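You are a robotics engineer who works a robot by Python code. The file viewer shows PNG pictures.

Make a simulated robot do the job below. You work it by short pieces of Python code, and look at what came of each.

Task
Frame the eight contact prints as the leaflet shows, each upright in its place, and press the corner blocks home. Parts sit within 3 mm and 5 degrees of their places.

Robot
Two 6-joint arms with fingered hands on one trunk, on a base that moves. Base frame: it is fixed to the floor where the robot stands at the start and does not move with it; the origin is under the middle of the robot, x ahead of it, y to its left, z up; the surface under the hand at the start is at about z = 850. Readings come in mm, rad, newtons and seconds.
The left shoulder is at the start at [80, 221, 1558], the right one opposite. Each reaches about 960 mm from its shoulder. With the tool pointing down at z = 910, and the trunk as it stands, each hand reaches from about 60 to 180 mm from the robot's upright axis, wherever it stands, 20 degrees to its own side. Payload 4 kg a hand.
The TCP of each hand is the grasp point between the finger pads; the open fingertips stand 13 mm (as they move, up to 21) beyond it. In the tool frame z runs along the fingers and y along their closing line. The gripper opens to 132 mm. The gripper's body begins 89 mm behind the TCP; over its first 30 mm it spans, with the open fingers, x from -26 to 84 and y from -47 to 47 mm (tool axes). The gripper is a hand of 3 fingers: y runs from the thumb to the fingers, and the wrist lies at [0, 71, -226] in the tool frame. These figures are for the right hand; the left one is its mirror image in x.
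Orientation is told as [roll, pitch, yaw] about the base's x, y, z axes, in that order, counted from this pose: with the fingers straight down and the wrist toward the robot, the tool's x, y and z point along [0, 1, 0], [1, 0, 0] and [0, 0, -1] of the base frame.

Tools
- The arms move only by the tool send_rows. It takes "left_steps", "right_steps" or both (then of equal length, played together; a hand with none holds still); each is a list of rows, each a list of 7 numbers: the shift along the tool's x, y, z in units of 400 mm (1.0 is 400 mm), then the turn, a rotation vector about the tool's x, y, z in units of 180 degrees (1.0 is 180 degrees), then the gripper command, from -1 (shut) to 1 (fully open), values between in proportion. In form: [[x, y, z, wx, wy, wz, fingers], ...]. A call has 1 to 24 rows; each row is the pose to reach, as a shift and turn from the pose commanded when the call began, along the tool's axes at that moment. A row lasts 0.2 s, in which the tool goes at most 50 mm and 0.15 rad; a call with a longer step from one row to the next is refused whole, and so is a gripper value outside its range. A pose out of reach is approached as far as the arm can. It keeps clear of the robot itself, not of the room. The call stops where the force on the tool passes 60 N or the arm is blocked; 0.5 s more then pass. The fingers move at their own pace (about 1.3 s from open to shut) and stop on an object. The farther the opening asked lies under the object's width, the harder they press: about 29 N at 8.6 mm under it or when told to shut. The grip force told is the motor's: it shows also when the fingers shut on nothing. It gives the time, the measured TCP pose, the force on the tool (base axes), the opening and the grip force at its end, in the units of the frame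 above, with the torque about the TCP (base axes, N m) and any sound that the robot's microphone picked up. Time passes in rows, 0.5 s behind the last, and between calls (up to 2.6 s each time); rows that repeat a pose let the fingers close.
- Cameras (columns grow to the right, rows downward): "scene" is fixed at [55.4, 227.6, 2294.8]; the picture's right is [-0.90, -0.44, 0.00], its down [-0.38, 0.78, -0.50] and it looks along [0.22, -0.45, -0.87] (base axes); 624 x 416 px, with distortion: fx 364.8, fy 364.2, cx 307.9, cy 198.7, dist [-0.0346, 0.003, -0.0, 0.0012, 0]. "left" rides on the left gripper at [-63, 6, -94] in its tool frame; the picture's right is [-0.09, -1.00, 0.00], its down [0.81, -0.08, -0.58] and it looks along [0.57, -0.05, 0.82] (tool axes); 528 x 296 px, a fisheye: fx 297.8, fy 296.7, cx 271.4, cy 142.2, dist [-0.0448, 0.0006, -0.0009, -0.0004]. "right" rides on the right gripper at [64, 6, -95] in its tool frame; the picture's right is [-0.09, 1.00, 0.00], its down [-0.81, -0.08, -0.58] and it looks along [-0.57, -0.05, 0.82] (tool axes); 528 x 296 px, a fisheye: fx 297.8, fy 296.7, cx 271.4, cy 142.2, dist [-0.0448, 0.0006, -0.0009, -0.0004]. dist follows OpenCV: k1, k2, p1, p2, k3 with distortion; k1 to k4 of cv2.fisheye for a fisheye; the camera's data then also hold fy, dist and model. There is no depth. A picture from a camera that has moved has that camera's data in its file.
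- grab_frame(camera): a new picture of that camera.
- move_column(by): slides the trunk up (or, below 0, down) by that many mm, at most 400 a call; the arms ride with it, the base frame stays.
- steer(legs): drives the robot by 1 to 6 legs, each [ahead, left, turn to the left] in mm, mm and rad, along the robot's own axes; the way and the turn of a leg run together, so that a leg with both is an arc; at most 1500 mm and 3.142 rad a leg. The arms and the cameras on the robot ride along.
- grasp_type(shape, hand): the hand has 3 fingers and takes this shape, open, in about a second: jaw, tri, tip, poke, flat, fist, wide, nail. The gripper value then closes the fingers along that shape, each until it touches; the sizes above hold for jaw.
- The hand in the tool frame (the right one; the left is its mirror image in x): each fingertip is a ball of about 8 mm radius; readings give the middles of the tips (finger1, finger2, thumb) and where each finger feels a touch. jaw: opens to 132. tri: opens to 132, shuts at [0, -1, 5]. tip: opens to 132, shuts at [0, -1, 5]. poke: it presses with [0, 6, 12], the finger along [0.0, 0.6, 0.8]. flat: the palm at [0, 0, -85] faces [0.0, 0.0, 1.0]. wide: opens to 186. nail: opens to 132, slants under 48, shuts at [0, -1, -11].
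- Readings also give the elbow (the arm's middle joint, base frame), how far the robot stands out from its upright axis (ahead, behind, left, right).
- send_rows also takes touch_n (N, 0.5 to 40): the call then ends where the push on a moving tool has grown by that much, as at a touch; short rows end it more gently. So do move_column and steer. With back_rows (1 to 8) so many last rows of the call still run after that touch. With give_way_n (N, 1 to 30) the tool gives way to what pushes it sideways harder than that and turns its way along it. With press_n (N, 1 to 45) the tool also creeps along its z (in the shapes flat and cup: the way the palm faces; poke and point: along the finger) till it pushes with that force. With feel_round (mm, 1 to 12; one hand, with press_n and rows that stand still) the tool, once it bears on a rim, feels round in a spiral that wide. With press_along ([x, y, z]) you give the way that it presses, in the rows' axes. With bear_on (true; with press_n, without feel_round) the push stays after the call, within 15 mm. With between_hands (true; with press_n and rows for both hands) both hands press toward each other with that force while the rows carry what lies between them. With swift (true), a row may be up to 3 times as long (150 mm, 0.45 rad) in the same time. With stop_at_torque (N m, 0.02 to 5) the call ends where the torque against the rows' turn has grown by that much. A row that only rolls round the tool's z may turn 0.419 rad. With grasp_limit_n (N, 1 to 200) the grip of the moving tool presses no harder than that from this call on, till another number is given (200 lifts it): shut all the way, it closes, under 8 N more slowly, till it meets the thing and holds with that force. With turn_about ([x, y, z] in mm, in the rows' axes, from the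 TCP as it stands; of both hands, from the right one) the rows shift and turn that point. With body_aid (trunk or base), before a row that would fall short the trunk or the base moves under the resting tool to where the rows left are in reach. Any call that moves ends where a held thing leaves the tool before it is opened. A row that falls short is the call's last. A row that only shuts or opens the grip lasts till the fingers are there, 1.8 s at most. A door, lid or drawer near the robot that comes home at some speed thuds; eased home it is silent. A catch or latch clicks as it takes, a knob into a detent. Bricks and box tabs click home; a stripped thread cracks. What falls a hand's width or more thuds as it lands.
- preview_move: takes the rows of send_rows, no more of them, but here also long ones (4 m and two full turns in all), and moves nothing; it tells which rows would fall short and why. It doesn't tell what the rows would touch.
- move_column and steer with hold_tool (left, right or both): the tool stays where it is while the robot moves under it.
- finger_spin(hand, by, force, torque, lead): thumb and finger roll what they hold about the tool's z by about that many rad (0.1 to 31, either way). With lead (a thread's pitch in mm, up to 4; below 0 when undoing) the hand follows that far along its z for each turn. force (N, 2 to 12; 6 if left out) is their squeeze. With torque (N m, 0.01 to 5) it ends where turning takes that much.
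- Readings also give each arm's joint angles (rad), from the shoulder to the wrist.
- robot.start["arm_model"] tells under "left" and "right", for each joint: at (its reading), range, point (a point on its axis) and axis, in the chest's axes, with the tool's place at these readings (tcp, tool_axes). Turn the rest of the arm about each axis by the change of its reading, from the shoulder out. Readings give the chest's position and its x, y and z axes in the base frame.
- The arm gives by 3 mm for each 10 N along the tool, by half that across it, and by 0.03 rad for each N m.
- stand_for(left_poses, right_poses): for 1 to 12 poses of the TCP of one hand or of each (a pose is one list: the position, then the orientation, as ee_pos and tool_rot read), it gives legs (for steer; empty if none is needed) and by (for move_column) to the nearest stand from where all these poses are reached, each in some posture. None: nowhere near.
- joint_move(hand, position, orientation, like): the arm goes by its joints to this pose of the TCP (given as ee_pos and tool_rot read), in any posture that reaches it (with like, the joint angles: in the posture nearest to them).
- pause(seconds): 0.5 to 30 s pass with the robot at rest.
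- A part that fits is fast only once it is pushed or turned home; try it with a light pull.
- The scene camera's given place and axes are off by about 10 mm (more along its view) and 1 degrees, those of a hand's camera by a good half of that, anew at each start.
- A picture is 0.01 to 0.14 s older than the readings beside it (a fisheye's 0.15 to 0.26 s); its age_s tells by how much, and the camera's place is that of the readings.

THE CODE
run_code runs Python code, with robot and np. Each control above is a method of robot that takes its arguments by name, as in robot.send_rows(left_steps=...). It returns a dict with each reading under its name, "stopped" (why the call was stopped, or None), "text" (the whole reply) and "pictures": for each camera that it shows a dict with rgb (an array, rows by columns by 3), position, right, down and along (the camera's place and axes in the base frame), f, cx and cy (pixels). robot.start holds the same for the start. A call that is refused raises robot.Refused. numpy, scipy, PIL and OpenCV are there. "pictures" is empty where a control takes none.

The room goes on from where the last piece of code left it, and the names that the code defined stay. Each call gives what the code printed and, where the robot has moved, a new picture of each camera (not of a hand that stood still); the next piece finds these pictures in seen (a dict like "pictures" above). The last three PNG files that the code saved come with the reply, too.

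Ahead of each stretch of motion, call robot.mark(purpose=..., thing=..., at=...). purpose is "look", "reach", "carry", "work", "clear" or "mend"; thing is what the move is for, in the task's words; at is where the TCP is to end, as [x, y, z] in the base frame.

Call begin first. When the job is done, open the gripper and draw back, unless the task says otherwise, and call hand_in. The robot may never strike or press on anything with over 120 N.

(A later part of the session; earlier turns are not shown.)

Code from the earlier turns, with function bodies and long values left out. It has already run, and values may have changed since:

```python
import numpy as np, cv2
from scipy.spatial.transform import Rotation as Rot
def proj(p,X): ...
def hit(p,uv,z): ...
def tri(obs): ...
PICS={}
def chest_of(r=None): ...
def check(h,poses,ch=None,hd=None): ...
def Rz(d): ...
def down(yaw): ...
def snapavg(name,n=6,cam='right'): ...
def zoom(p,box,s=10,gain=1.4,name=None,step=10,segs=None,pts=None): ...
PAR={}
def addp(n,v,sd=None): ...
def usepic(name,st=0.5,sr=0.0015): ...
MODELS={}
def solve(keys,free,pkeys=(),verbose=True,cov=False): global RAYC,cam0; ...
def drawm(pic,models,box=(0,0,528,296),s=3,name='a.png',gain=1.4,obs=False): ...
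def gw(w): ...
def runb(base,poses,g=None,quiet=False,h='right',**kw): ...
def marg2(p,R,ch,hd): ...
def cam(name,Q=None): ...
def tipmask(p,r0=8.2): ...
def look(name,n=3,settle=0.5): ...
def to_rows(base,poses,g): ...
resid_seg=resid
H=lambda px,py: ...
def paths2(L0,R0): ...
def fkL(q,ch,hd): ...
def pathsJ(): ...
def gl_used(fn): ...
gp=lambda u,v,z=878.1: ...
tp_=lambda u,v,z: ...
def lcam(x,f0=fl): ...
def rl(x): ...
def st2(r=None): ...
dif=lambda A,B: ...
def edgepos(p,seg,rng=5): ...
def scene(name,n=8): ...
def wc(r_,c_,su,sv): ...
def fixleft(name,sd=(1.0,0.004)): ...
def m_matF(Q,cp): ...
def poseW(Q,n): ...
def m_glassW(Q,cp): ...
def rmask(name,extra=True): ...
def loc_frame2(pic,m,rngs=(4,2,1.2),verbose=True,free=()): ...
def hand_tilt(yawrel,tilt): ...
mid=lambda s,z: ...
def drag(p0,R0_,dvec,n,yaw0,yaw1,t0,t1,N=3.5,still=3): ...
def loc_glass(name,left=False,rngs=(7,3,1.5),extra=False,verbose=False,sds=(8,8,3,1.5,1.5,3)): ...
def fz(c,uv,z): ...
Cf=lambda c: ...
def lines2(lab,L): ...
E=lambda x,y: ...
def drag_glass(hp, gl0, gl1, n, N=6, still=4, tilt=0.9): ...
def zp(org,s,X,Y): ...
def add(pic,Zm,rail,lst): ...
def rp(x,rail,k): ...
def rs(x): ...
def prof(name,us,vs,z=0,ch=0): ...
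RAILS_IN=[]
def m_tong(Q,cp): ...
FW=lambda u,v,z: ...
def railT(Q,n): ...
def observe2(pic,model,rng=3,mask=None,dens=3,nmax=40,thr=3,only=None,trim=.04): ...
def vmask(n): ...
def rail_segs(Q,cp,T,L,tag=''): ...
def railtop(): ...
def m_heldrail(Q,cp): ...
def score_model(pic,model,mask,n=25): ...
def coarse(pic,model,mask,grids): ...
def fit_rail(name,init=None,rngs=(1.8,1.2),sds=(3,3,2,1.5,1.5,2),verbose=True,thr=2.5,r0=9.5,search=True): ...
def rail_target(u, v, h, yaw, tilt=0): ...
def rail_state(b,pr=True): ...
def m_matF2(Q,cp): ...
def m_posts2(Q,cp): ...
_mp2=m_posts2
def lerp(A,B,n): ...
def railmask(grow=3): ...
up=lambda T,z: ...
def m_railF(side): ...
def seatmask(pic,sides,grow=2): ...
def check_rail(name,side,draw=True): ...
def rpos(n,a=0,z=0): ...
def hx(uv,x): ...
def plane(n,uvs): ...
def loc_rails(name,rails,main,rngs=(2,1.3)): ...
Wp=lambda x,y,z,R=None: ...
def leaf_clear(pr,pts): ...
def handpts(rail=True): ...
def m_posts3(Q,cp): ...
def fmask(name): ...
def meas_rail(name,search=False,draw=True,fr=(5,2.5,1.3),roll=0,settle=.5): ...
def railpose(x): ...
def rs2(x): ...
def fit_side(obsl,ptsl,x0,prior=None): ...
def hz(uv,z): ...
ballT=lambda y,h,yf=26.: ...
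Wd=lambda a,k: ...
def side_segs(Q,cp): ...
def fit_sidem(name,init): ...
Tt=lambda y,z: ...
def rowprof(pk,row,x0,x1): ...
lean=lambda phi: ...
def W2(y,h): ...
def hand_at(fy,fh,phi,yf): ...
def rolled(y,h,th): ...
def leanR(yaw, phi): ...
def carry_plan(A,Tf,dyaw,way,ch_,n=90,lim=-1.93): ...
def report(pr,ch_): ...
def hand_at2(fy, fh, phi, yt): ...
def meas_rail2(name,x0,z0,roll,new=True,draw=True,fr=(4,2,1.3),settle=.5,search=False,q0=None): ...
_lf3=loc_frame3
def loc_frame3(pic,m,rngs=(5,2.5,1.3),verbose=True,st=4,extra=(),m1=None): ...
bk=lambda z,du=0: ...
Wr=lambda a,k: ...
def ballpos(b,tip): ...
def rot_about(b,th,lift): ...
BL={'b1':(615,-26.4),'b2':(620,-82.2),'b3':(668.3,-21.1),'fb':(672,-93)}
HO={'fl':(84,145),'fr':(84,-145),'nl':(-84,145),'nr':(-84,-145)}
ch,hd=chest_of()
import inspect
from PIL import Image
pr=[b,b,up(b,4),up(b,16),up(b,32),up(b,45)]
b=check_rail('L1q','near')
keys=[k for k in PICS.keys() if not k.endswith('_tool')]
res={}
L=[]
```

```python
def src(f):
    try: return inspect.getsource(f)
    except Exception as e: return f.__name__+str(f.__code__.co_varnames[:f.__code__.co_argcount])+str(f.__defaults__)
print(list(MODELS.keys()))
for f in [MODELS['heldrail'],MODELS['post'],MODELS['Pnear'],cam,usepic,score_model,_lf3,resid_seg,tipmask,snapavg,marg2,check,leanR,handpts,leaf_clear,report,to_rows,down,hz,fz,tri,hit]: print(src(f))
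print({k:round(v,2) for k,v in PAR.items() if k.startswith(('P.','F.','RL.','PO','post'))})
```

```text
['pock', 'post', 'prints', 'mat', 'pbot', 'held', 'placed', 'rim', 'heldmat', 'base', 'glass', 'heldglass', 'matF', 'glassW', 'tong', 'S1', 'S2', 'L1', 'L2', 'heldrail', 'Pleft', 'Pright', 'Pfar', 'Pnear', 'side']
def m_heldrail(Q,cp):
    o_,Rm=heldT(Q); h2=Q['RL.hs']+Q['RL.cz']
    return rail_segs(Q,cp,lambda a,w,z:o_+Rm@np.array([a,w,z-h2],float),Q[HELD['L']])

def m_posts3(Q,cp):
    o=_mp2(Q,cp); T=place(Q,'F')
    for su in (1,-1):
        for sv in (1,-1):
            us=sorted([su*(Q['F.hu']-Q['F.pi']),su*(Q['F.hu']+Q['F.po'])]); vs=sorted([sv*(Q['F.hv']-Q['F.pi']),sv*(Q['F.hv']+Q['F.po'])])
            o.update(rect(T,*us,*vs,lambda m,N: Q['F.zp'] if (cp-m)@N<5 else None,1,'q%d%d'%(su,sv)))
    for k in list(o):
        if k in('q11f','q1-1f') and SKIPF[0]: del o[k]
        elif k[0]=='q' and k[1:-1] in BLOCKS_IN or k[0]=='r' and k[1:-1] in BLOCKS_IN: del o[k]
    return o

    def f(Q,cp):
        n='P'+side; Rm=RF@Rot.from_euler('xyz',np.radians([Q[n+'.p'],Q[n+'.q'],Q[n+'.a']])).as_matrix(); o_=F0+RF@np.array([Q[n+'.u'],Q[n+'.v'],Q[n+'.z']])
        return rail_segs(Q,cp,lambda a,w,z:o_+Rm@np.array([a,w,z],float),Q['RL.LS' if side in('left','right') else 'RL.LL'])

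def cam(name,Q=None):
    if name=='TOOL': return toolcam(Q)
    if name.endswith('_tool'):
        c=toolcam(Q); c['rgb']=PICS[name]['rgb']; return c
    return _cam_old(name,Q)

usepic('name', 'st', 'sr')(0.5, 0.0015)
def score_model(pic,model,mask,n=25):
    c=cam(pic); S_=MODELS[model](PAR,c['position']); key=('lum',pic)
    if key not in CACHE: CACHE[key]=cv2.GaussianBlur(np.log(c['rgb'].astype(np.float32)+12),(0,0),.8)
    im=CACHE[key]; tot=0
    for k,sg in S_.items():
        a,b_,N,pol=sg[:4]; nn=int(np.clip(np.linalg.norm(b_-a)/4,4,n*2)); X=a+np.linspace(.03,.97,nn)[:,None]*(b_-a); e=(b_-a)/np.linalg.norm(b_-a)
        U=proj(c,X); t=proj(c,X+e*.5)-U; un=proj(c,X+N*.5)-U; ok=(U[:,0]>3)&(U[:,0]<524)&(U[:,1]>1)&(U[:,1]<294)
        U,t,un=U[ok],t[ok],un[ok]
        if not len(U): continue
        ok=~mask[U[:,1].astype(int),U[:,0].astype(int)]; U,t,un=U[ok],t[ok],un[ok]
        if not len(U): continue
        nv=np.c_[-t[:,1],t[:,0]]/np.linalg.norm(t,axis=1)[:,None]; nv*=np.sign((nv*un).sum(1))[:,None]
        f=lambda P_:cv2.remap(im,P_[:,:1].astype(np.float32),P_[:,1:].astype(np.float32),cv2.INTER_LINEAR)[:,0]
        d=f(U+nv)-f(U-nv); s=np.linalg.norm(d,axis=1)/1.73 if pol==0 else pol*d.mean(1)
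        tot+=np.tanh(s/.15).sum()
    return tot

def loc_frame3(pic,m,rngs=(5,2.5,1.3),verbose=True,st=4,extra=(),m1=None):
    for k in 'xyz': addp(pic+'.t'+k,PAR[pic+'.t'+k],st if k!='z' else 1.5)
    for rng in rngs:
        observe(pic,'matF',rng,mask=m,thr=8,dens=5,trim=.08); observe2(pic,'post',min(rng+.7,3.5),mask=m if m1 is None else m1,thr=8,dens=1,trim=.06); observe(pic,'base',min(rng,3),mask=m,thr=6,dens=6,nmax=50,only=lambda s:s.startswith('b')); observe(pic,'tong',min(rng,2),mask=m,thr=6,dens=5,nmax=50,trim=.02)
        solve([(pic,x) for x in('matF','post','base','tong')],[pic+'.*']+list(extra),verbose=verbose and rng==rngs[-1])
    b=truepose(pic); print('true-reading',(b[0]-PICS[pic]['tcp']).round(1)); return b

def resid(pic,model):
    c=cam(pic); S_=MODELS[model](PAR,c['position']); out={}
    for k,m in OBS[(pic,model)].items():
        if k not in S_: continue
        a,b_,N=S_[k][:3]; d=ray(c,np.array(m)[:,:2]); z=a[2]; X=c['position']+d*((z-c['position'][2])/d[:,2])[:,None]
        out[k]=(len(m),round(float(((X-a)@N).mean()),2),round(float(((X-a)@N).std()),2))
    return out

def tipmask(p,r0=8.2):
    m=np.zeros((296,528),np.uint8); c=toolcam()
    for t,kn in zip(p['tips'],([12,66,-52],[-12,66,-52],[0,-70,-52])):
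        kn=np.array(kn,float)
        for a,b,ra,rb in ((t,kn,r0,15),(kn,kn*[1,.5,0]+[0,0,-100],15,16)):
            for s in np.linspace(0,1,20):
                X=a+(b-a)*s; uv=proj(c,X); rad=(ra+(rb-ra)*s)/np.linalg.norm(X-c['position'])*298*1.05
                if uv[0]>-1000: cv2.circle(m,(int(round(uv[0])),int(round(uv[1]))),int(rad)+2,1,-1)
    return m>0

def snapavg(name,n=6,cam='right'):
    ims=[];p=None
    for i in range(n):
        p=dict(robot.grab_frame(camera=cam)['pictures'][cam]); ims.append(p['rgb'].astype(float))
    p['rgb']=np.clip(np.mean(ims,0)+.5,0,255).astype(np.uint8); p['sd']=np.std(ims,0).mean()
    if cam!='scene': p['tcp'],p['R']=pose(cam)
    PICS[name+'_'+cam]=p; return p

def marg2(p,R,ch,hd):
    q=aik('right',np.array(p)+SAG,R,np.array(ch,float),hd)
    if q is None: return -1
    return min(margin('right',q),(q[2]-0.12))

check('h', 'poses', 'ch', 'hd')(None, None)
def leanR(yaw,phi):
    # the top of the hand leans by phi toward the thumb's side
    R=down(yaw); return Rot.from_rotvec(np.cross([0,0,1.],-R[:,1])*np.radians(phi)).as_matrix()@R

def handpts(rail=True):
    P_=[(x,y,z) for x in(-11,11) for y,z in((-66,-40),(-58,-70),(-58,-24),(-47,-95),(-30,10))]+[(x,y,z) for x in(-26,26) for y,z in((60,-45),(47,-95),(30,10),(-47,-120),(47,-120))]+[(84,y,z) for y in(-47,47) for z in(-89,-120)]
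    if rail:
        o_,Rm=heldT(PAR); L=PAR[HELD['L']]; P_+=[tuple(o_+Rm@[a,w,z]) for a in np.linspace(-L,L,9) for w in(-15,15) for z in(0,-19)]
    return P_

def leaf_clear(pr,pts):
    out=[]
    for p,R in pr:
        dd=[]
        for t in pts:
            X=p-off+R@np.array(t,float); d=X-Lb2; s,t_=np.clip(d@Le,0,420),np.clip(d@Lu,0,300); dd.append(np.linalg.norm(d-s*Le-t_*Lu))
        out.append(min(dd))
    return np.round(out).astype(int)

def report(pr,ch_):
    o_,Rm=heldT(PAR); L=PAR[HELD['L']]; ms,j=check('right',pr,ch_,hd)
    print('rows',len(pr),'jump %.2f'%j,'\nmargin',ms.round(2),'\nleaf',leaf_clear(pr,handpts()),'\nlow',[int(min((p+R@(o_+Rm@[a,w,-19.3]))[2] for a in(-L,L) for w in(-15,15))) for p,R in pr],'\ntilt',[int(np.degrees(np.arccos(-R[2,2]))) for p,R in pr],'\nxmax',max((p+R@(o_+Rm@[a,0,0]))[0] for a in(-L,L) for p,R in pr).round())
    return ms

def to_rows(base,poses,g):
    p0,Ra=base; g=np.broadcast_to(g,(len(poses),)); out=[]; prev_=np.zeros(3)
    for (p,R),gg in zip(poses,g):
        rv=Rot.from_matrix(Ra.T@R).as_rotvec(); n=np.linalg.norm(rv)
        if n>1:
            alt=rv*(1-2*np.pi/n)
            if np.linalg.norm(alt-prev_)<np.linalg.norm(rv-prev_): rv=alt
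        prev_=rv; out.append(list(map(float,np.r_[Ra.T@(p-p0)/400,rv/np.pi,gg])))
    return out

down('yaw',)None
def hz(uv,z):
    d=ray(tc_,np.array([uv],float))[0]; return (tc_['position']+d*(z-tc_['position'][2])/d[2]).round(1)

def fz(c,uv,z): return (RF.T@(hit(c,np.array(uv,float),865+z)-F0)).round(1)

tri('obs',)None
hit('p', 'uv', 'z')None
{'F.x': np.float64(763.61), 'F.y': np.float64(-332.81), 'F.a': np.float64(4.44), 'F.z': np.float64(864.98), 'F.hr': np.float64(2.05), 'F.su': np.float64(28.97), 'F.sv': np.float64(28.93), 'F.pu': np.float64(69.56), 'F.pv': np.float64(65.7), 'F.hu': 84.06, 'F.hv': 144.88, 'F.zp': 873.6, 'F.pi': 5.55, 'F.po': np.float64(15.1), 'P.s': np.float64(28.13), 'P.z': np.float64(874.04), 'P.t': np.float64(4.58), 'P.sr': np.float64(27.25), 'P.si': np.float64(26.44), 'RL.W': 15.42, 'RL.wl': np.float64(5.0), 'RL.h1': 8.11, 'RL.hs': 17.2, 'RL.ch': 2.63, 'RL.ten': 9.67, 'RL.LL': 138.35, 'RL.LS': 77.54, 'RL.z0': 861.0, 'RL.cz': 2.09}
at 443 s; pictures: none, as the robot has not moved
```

```python
addp('K.w',15.,1.); addp('K.h',15.,2.); addp('K.r',11.6,1.); addp('K.rz',.8,.5); addp('K.pl',9.,2.); addp('K.pr',2.3,.5)
def box_segs(Q,cp,o_,Rm,boss=True,peg=False):
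    w,h=Q['K.w'],Q['K.h']; W=lambda x,y,z:o_+Rm@np.array([x,y,z],float); c=Rm.T@(cp-o_); out={}
    vis={'t':c[2]>0,'b':c[2]<-h,'x+':c[0]>w,'x-':c[0]<-w,'y+':c[1]>w,'y-':c[1]<-w}
    dist={'t':c[2],'b':-h-c[2],'x+':c[0]-w,'x-':-w-c[0],'y+':c[1]-w,'y-':-w-c[1]}; D=np.linalg.norm(c)
    nrm={'t':(0,0,1),'b':(0,0,-1),'x+':(1,0,0),'x-':(-1,0,0),'y+':(0,1,0),'y-':(0,-1,0)}
    def add(f1,f2,a,b_):
        if not(vis[f1] or vis[f2]): return
        a,b_=W(*a),W(*b_); e=(b_-a)/np.linalg.norm(b_-a); N=np.cross(e,(a+b_)/2-cp); N/=np.linalg.norm(N)
        if N@((a+b_)/2-W(0,0,-h/2))<0: N=-N
        if vis[f1] and vis[f2] and min(dist[f1],dist[f2])/D<.17: return   # crease beside a sliver face
        out[f1+f2]=(a,b_,N,0)
    for s,sg in((1,'+'),(-1,'-')):
        for f,z in(('t',0),('b',-h)):
            add(f,'x'+sg,(s*w,-w,z),(s*w,w,z)); add(f,'y'+sg,(-w,s*w,z),(w,s*w,z))
        for s2,sg2 in((1,'+'),(-1,'-')): add('x'+sg,'y'+sg2,(s*w,s2*w,0),(s*w,s2*w,-h))
    if boss and vis['t']:
        A=np.linspace(0,2*np.pi,25); r=Q['K.r']/np.cos(np.pi/24)**.67
        for i in range(24):
            m=(A[i]+A[i+1])/2; n=np.array([np.cos(m),np.sin(m),0])
            if n@c/np.linalg.norm(c[:2])>-.45: out['o%d'%i]=(W(r*np.cos(A[i]),r*np.sin(A[i]),Q['K.rz']),W(r*np.cos(A[i+1]),r*np.sin(A[i+1]),Q['K.rz']),Rm@n,0)
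    if peg:
        t=np.cross([0,0,1.],c); t/=np.linalg.norm(t)
        for s in(1,-1): out['p%d'%s]=(W(*(s*t*Q['K.pr']+[0,0,-h])),W(*(s*t*Q['K.pr']+[0,0,-h-Q['K.pl']])),Rm@t*s,0)
        out['pe']=(W(*(t*Q['K.pr']+[0,0,-h-Q['K.pl']])),W(*(-t*Q['K.pr']+[0,0,-h-Q['K.pl']])),Rm@[0,0,-1.],0)
    return out
def blockT(Q,n):
    return np.array([Q[n+'.x'],Q[n+'.y'],Q[n+'.z']]),Rz(Q[n+'.a'])@Rot.from_euler('xy',np.radians([Q[n+'.p'],Q[n+'.q']])).as_matrix()
def mkblock(n,**kw):
    def f(Q,cp): return box_segs(Q,cp,*blockT(Q,n),**kw)
    MODELS[n]=f
for n in('b1','b2','b3'):
    for k,v,sd in zip('xyzpqa',(*BL[n],886,0,0,5.9),(4,4,3,.3,.3,4)): addp(n+'.'+k,v,sd)
    mkblock(n,boss=False)
cs=np.array([FW(-57.2,254.1,0),FW(-55.3,239.7,0),FW(-85.1,233.8,0),FW(-86.8,247.7,0)]); print(cs.round(1)); m_=(cs[1]+cs[2])/2; d_=cs[1]-cs[2]; print(m_,np.degrees(np.arctan2(d_[1],d_[0])))
for k,v,sd in zip('xyzpqa',(m_[0],m_[1],877,90,0,np.degrees(np.arctan2(d_[1],d_[0]))),(4,4,3,2,2,4)): addp('fb.'+k,v,sd)
mkblock('fb',boss=False,peg=True)
drawm('B1g_right',['b1','b2','b3'],box=(0,80,200,250),s=6,name='a.png'); drawm('Jd_left',['b1','b2','b3','fb'],box=(230,140,400,260),s=8,name='b.png'); drawm('L1u_right',['b1','b2','b3','fb'],box=(280,190,420,296),s=9,name='c.png')
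```

```text
[[ 686.9  -83.9  865. ]
 [ 689.9  -98.1  865. ]
 [ 660.7 -106.3  865. ]
 [ 657.9  -92.6  865. ]]
[ 675.29 -102.21  864.98] 15.640545809006788
at 443 s; pictures: a.png, b.png, c.png
```

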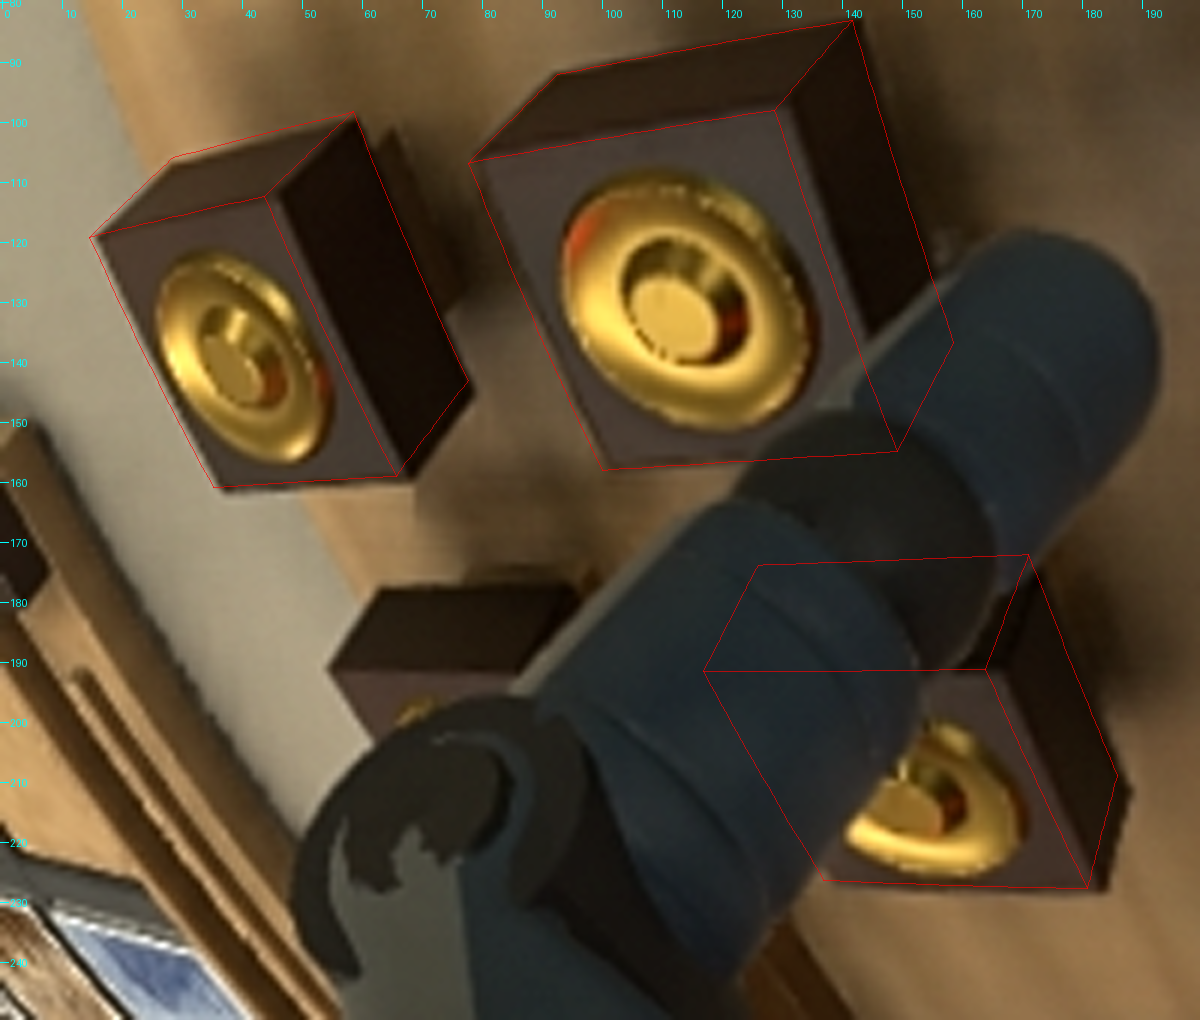

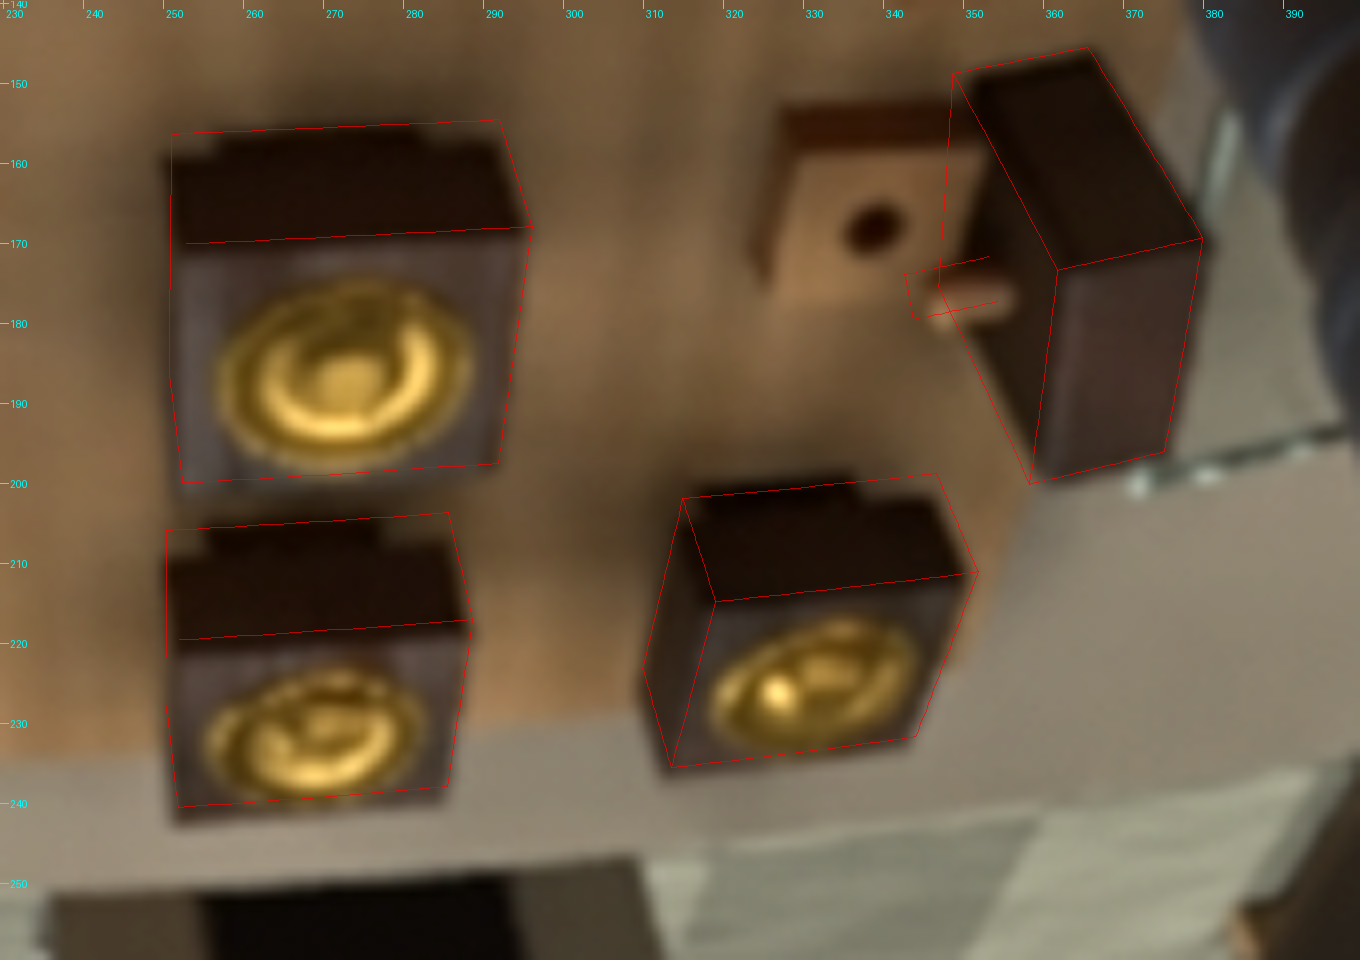

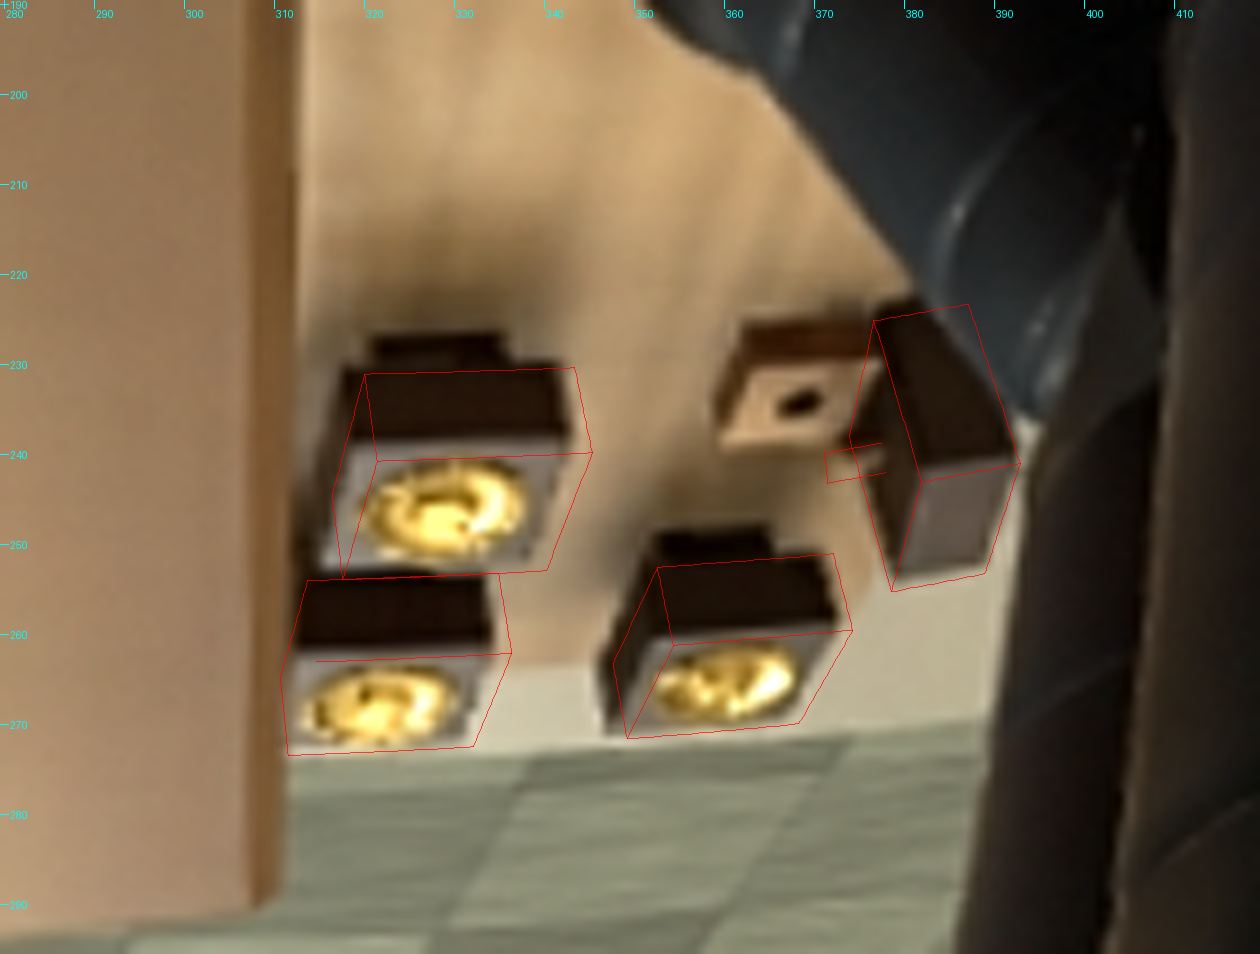

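```python
def blocks_mask(pic,names,grow=1):
    c=cam(pic); m=np.zeros((296,528),np.uint8); w,h=PAR['K.w'],PAR['K.h']
    for n in names:
        o_,Rm=blockT(PAR,n); X=np.array([o_+Rm@[x,y,z] for x in(-w,w) for y in(-w,w) for z in(0,-h)]); uv=proj(c,X)
        if (np.abs(uv)<1500).all(): cv2.fillConvexPoly(m,cv2.convexHull(uv.round().astype(np.int32)),1)
    return (cv2.dilate(m,np.ones((2*grow+1,)*2,np.uint8)) if grow else m)>0
PAR['K.h']=13.5
pics={'B1g_right':['b1','b2','b3'],'B1c_right':['b1','b2','b3'],'Jd_left':['b1','b2','b3','fb'],'L1u_right':['b1','b2','b3','fb']}
for pic in pics:
    for k in 'xyz': addp(pic+'.t'+k,0,2.5 if k!='z' else 1.2); addp(pic+'.r'+k,0,.003)
MK={}
for pic in pics:
    m=np.zeros((296,528),bool)
    if pic.endswith('right'): m=tipmask(PICS[pic],9.5)
    if pic=='L1u_right': m[:,:313]=True
    MK[pic]=m
    coarse(pic,'b3' if pic[0]!='B' else 'b1',m,{pic+'.tx':np.arange(-4,4.1,.8),pic+'.ty':np.arange(-4,4.1,.8)})
for rng in (2.5,1.8,1.3):
    ks=[]
    for pic,ns in pics.items():
        for n in ns: observe2(pic,n,rng,mask=MK[pic],thr=3,dens=2,trim=.15,only=lambda s:s[0]!='p'); ks.append((pic,n))
    solve(ks,['b1.*','b2.*','b3.*','fb.*','K.w','K.h']+[p+'.*' for p in pics],verbose=rng==1.3)
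drawm('B1g_right',['b1','b2','b3'],box=(0,80,200,250),s=6,name='a.png'); drawm('Jd_left',['b1','b2','b3','fb'],box=(300,140,400,210),s=14,name='b.png'); drawm('L1u_right',['b1','b2','b3','fb'],box=(300,210,410,286),s=12,name='c.png')
```

```text
cost 238.5 B1g/b1:73,0.23 B1g/b2:110,0.19 B1g/b3:47,0.18 B1c/b1:62,0.18 B1c/b2:103,0.20 B1c/b3:56,0.16 J/b1:77,0.19 J/b2:95,0.15 J/b3:67,0.36 J/fb:87,0.40 L1u/b1:59,0.25 L1u/b2:93,0.16 L1u/b3:92,0.19 L1u/fb:68,0.26
K.w=15.34(0.08) K.h=14.18(0.09) b1.x=614.22(1.15) b1.y=-25.80(1.11) b1.z=884.90(0.84) b1.p=-0.36(0.15) b1.q=0.45(0.14) b1.a=5.80(0.15) b2.x=619.66(1.15) b2.y=-81.27(1.21) b2.z=885.19(0.85) b2.p=-0.14(0.13) b2.q=0.09(0.14) b2.a=5.95(0.16) b3.x=669.36(1.08) b3.y=-20.08(1.09) b3.z=885.26(0.83) b3.p=0.16(0.16) b3.q=0.28(0.19) b3.a=5.37(0.17) fb.x=677.24(1.14) fb.y=-102.51(1.28) fb.z=877.64(0.93) fb.p=87.84(0.27) fb.q=0.02(0.28) fb.a=15.16(0.28)
at 443 s; pictures: a.png, b.png, c.png
```

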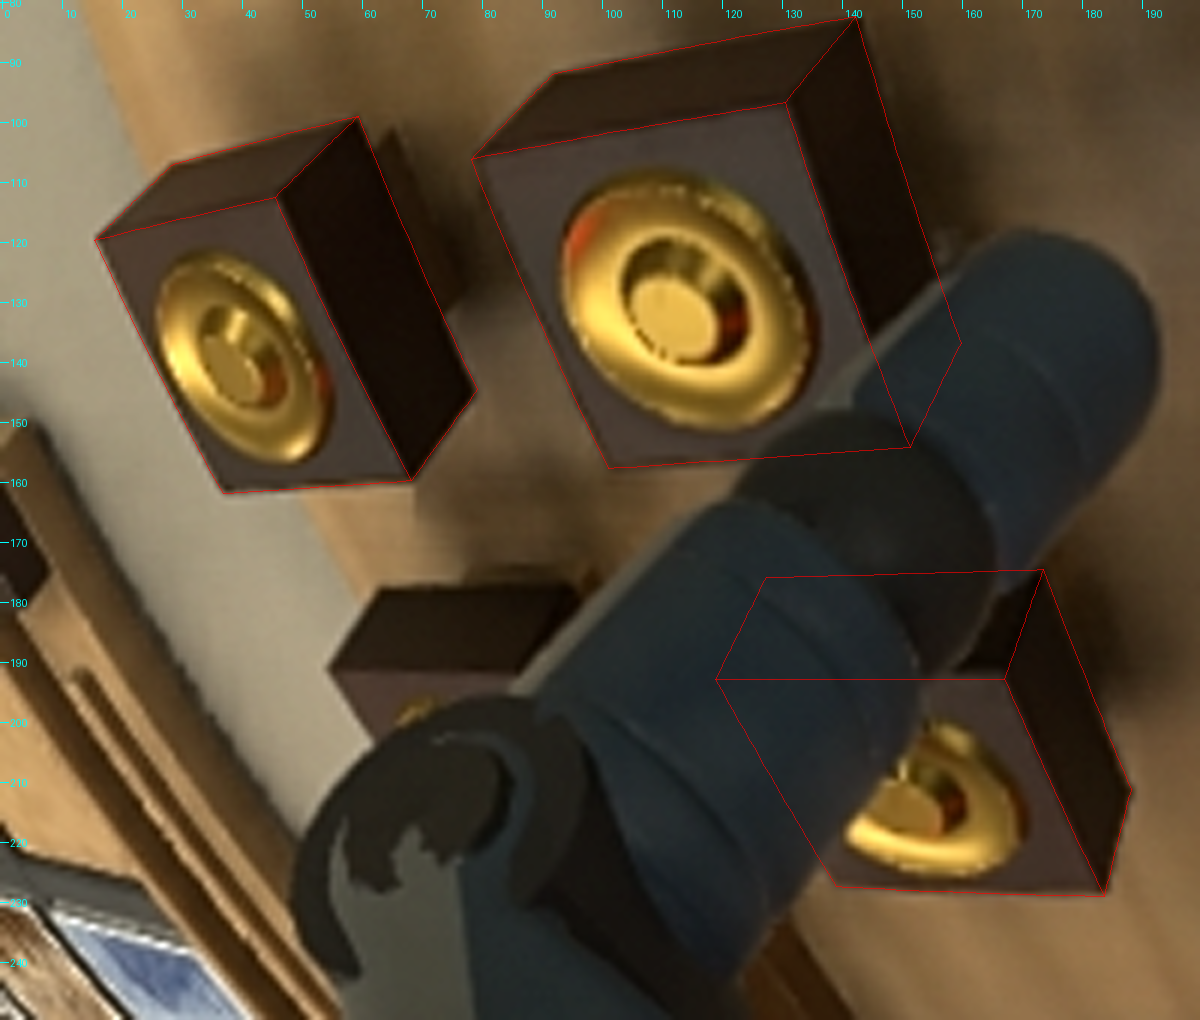

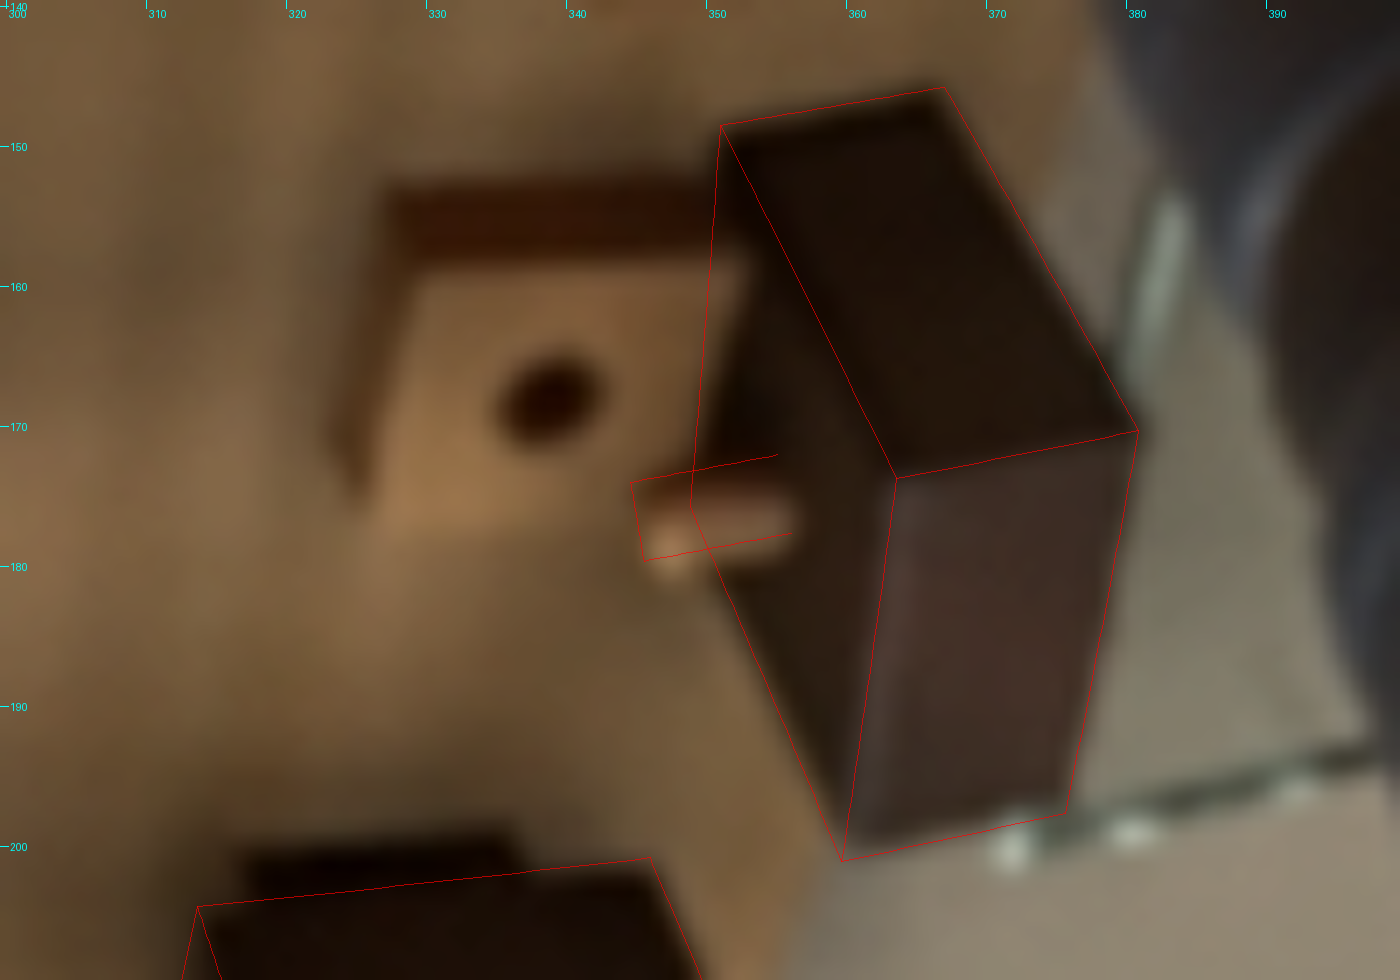

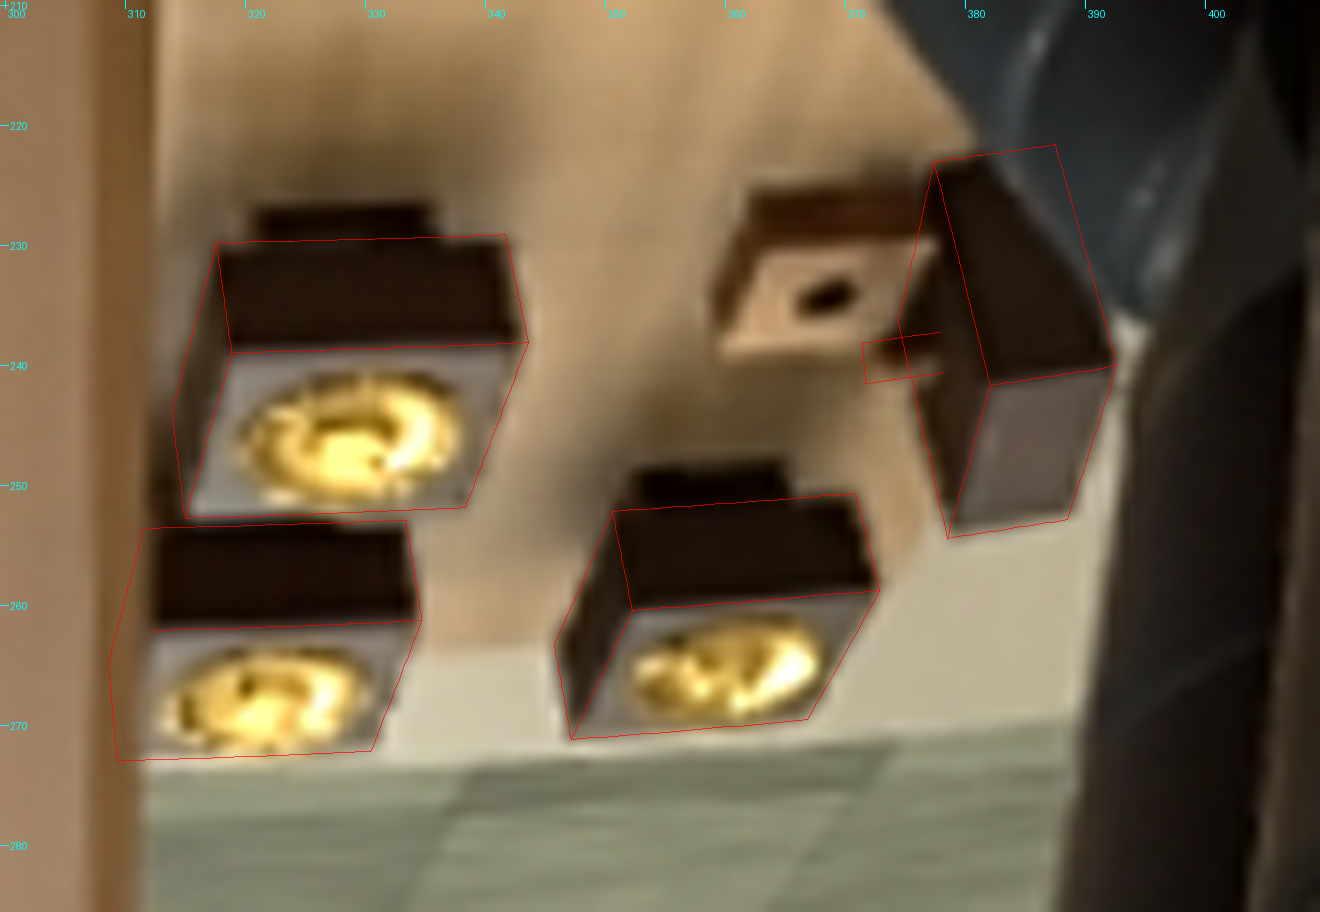

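```python
for hn,(u,v) in HO.items():
    L=[]; X=FW(u,v,8.6)
    for k in keys:
        if 'scene' in k: continue
        c=PICS[k]; d=X-c['position']
        if d@c['along']<20: continue
        uv=proj(c,X)
        if 25<uv[0]<503 and 20<uv[1]<276:
            blocked=False
            if k.endswith('right') and 'tips' in c: blocked=bool(tipmask(c,9.5)[int(uv[1]),int(uv[0])])
            if not blocked: L.append((round(float(np.linalg.norm(d))),k,uv.round().astype(int).tolist(),round(float(np.degrees(np.arcsin(-d[2]/np.linalg.norm(d)))))))
    L.sort(); print(hn,L[:8])
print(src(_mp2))
```

```text
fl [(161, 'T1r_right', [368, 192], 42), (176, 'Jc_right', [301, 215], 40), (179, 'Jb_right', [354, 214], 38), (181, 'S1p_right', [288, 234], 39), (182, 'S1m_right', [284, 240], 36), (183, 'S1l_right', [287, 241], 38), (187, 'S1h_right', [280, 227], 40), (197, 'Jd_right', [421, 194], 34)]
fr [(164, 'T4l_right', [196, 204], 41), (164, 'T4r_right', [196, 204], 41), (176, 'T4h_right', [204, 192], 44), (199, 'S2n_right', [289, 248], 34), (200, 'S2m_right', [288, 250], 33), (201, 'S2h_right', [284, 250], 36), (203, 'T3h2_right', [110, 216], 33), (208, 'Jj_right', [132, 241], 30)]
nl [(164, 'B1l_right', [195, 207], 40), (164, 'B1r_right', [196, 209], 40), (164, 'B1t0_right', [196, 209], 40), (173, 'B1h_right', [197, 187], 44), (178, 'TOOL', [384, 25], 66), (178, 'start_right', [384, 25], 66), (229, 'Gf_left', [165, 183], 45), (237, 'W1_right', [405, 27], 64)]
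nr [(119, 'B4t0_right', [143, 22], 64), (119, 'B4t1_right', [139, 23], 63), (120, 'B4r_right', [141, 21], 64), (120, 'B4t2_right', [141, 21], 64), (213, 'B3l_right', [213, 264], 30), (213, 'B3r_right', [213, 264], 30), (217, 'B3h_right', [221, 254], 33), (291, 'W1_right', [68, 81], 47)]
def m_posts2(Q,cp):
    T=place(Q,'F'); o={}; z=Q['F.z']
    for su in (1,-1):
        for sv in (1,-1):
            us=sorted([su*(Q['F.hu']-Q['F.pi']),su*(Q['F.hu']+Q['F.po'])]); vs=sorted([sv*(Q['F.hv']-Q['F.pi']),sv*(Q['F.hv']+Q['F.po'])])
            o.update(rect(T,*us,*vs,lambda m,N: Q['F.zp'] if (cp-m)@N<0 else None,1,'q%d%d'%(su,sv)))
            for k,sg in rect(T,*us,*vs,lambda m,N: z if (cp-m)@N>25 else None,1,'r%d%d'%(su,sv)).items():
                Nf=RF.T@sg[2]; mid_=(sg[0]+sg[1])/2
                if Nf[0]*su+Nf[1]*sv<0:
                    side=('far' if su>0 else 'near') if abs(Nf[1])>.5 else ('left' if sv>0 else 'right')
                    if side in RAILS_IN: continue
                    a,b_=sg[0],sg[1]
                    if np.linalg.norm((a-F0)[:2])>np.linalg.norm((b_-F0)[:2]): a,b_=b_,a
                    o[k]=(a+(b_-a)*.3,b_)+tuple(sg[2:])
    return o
at 443 s; pictures: none, as the robot has not moved
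```

```python
def circ(X,r,n=24,Rm=np.eye(3)):
    A=np.linspace(0,2*np.pi,n+1); Pn=[X+Rm@[r*np.cos(a),r*np.sin(a),0] for a in A]; return [(Pn[i],Pn[i+1]) for i in range(n)]
ims=[]
for k,hn in (('B4r_right','nr'),('T1r_right','fl'),('B1r_right','nl'),('T4r_right','fr')):
    c=cam(k); X=FW(np.sign(HO[hn][0])*84.06,np.sign(HO[hn][1])*144.88,8.6); uv=proj(c,X); x0,y0=int(uv[0])-24,max(0,int(uv[1])-21)
    ims.append(np.hstack([zoom(c,(x0,y0,x0+48,y0+42),s=9,gain=2.6,step=0),zoom(c,(x0,y0,x0+48,y0+42),s=9,gain=2.6,step=0,segs=circ(X,3.2))]))
Image.fromarray(np.vstack([np.hstack(ims[:2]),np.hstack(ims[2:])])).save('a.png')
```

```text
at 443 s; pictures: a.png
```

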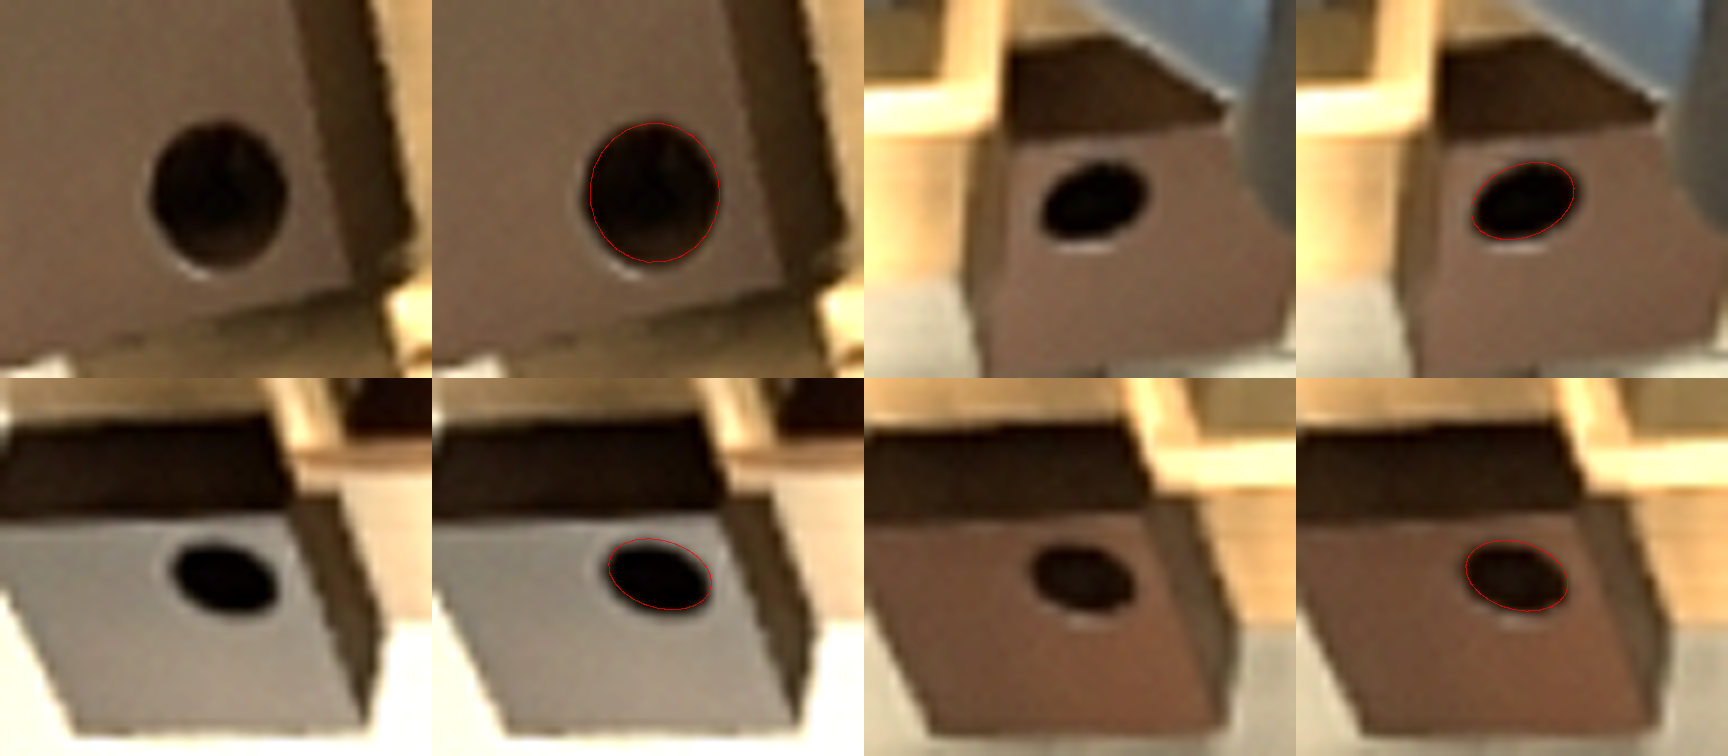

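```python
ch=chest_of() if not isinstance(chest_of(),tuple) else chest_of()[0]
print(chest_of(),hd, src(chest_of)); print(PICS['L1p_right']['tips'], PICS['L1q_right']['tips'])
def mg(p,yaw,phi,cz,dxy=(0,0)):
    return marg2(np.array(p,float),leanR(yaw,phi),(203+dxy[0],95+dxy[1],cz),hd)
tg={n:np.array([PAR[n+'.x'],PAR[n+'.y'],889.]) for n in('b1','b2','b3')}; tg['st']=np.array([675,-75.5,889.])
for hn,(u,v) in HO.items(): tg[hn]=FW(u,v,33)
for yaw in (95,5,-85,-175):
    print('yaw',yaw)
    for n,p in tg.items():
        print('  %-3s'%n,' | '.join(' '.join('%5.2f'%mg(p,yaw,phi,cz) for phi in(-6,6)) for cz in(1440,1467,1500,1540)), '  +40:',' '.join('%5.2f'%mg(p+[0,0,40],yaw,phi,1467) for phi in(-6,6)))
```

```text
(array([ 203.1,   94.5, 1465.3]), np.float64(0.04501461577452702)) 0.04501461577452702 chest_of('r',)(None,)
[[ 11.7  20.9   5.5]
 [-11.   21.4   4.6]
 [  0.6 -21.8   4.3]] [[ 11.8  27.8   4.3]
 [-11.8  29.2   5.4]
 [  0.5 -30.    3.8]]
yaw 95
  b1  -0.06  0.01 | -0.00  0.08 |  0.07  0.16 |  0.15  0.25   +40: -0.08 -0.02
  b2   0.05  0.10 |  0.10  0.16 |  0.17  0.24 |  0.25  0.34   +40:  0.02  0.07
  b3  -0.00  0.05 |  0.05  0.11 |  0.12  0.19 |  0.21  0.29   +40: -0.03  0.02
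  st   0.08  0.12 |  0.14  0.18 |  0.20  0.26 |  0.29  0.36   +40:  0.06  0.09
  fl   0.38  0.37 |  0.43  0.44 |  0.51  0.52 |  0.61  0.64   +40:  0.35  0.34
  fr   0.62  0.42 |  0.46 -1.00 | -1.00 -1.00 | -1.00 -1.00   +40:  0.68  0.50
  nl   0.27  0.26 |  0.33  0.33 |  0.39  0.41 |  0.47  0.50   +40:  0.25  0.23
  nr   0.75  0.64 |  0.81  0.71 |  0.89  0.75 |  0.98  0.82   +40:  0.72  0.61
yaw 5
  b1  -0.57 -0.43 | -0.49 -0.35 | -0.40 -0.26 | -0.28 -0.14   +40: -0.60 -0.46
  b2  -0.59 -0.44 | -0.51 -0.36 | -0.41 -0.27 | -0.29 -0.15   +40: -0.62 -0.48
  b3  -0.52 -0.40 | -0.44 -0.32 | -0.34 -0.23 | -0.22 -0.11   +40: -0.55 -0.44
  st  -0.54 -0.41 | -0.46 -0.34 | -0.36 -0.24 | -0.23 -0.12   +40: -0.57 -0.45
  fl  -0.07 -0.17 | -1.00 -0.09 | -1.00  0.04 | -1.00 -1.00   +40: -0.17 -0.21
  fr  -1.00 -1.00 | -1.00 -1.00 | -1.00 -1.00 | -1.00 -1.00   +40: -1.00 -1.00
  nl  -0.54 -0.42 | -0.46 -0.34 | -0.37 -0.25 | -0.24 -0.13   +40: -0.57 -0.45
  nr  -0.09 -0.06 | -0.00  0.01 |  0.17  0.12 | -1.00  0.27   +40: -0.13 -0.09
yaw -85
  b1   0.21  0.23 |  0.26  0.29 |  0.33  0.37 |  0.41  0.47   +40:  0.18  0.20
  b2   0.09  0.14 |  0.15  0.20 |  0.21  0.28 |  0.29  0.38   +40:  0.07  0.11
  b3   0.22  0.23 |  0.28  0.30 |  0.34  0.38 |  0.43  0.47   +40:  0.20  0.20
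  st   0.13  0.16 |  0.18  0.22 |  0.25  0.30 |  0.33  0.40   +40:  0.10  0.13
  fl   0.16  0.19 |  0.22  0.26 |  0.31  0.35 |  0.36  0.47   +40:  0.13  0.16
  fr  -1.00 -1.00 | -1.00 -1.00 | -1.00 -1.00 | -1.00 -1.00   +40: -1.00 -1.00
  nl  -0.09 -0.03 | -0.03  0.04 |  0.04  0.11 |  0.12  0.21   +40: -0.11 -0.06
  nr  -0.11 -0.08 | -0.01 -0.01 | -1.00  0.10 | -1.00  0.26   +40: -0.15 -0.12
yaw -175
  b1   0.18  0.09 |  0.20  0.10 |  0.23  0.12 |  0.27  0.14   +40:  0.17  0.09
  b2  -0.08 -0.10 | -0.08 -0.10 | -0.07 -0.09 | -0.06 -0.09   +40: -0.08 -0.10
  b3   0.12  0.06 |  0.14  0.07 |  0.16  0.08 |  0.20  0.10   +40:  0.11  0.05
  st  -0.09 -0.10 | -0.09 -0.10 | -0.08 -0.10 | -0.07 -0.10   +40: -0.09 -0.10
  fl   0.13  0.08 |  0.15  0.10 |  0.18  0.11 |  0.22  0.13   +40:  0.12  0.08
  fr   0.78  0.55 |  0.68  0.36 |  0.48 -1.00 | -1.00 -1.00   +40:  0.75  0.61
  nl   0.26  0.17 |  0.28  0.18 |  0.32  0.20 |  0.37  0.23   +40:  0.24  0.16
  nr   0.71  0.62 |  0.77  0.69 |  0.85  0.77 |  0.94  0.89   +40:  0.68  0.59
at 443 s; pictures: none, as the robot has not moved
```

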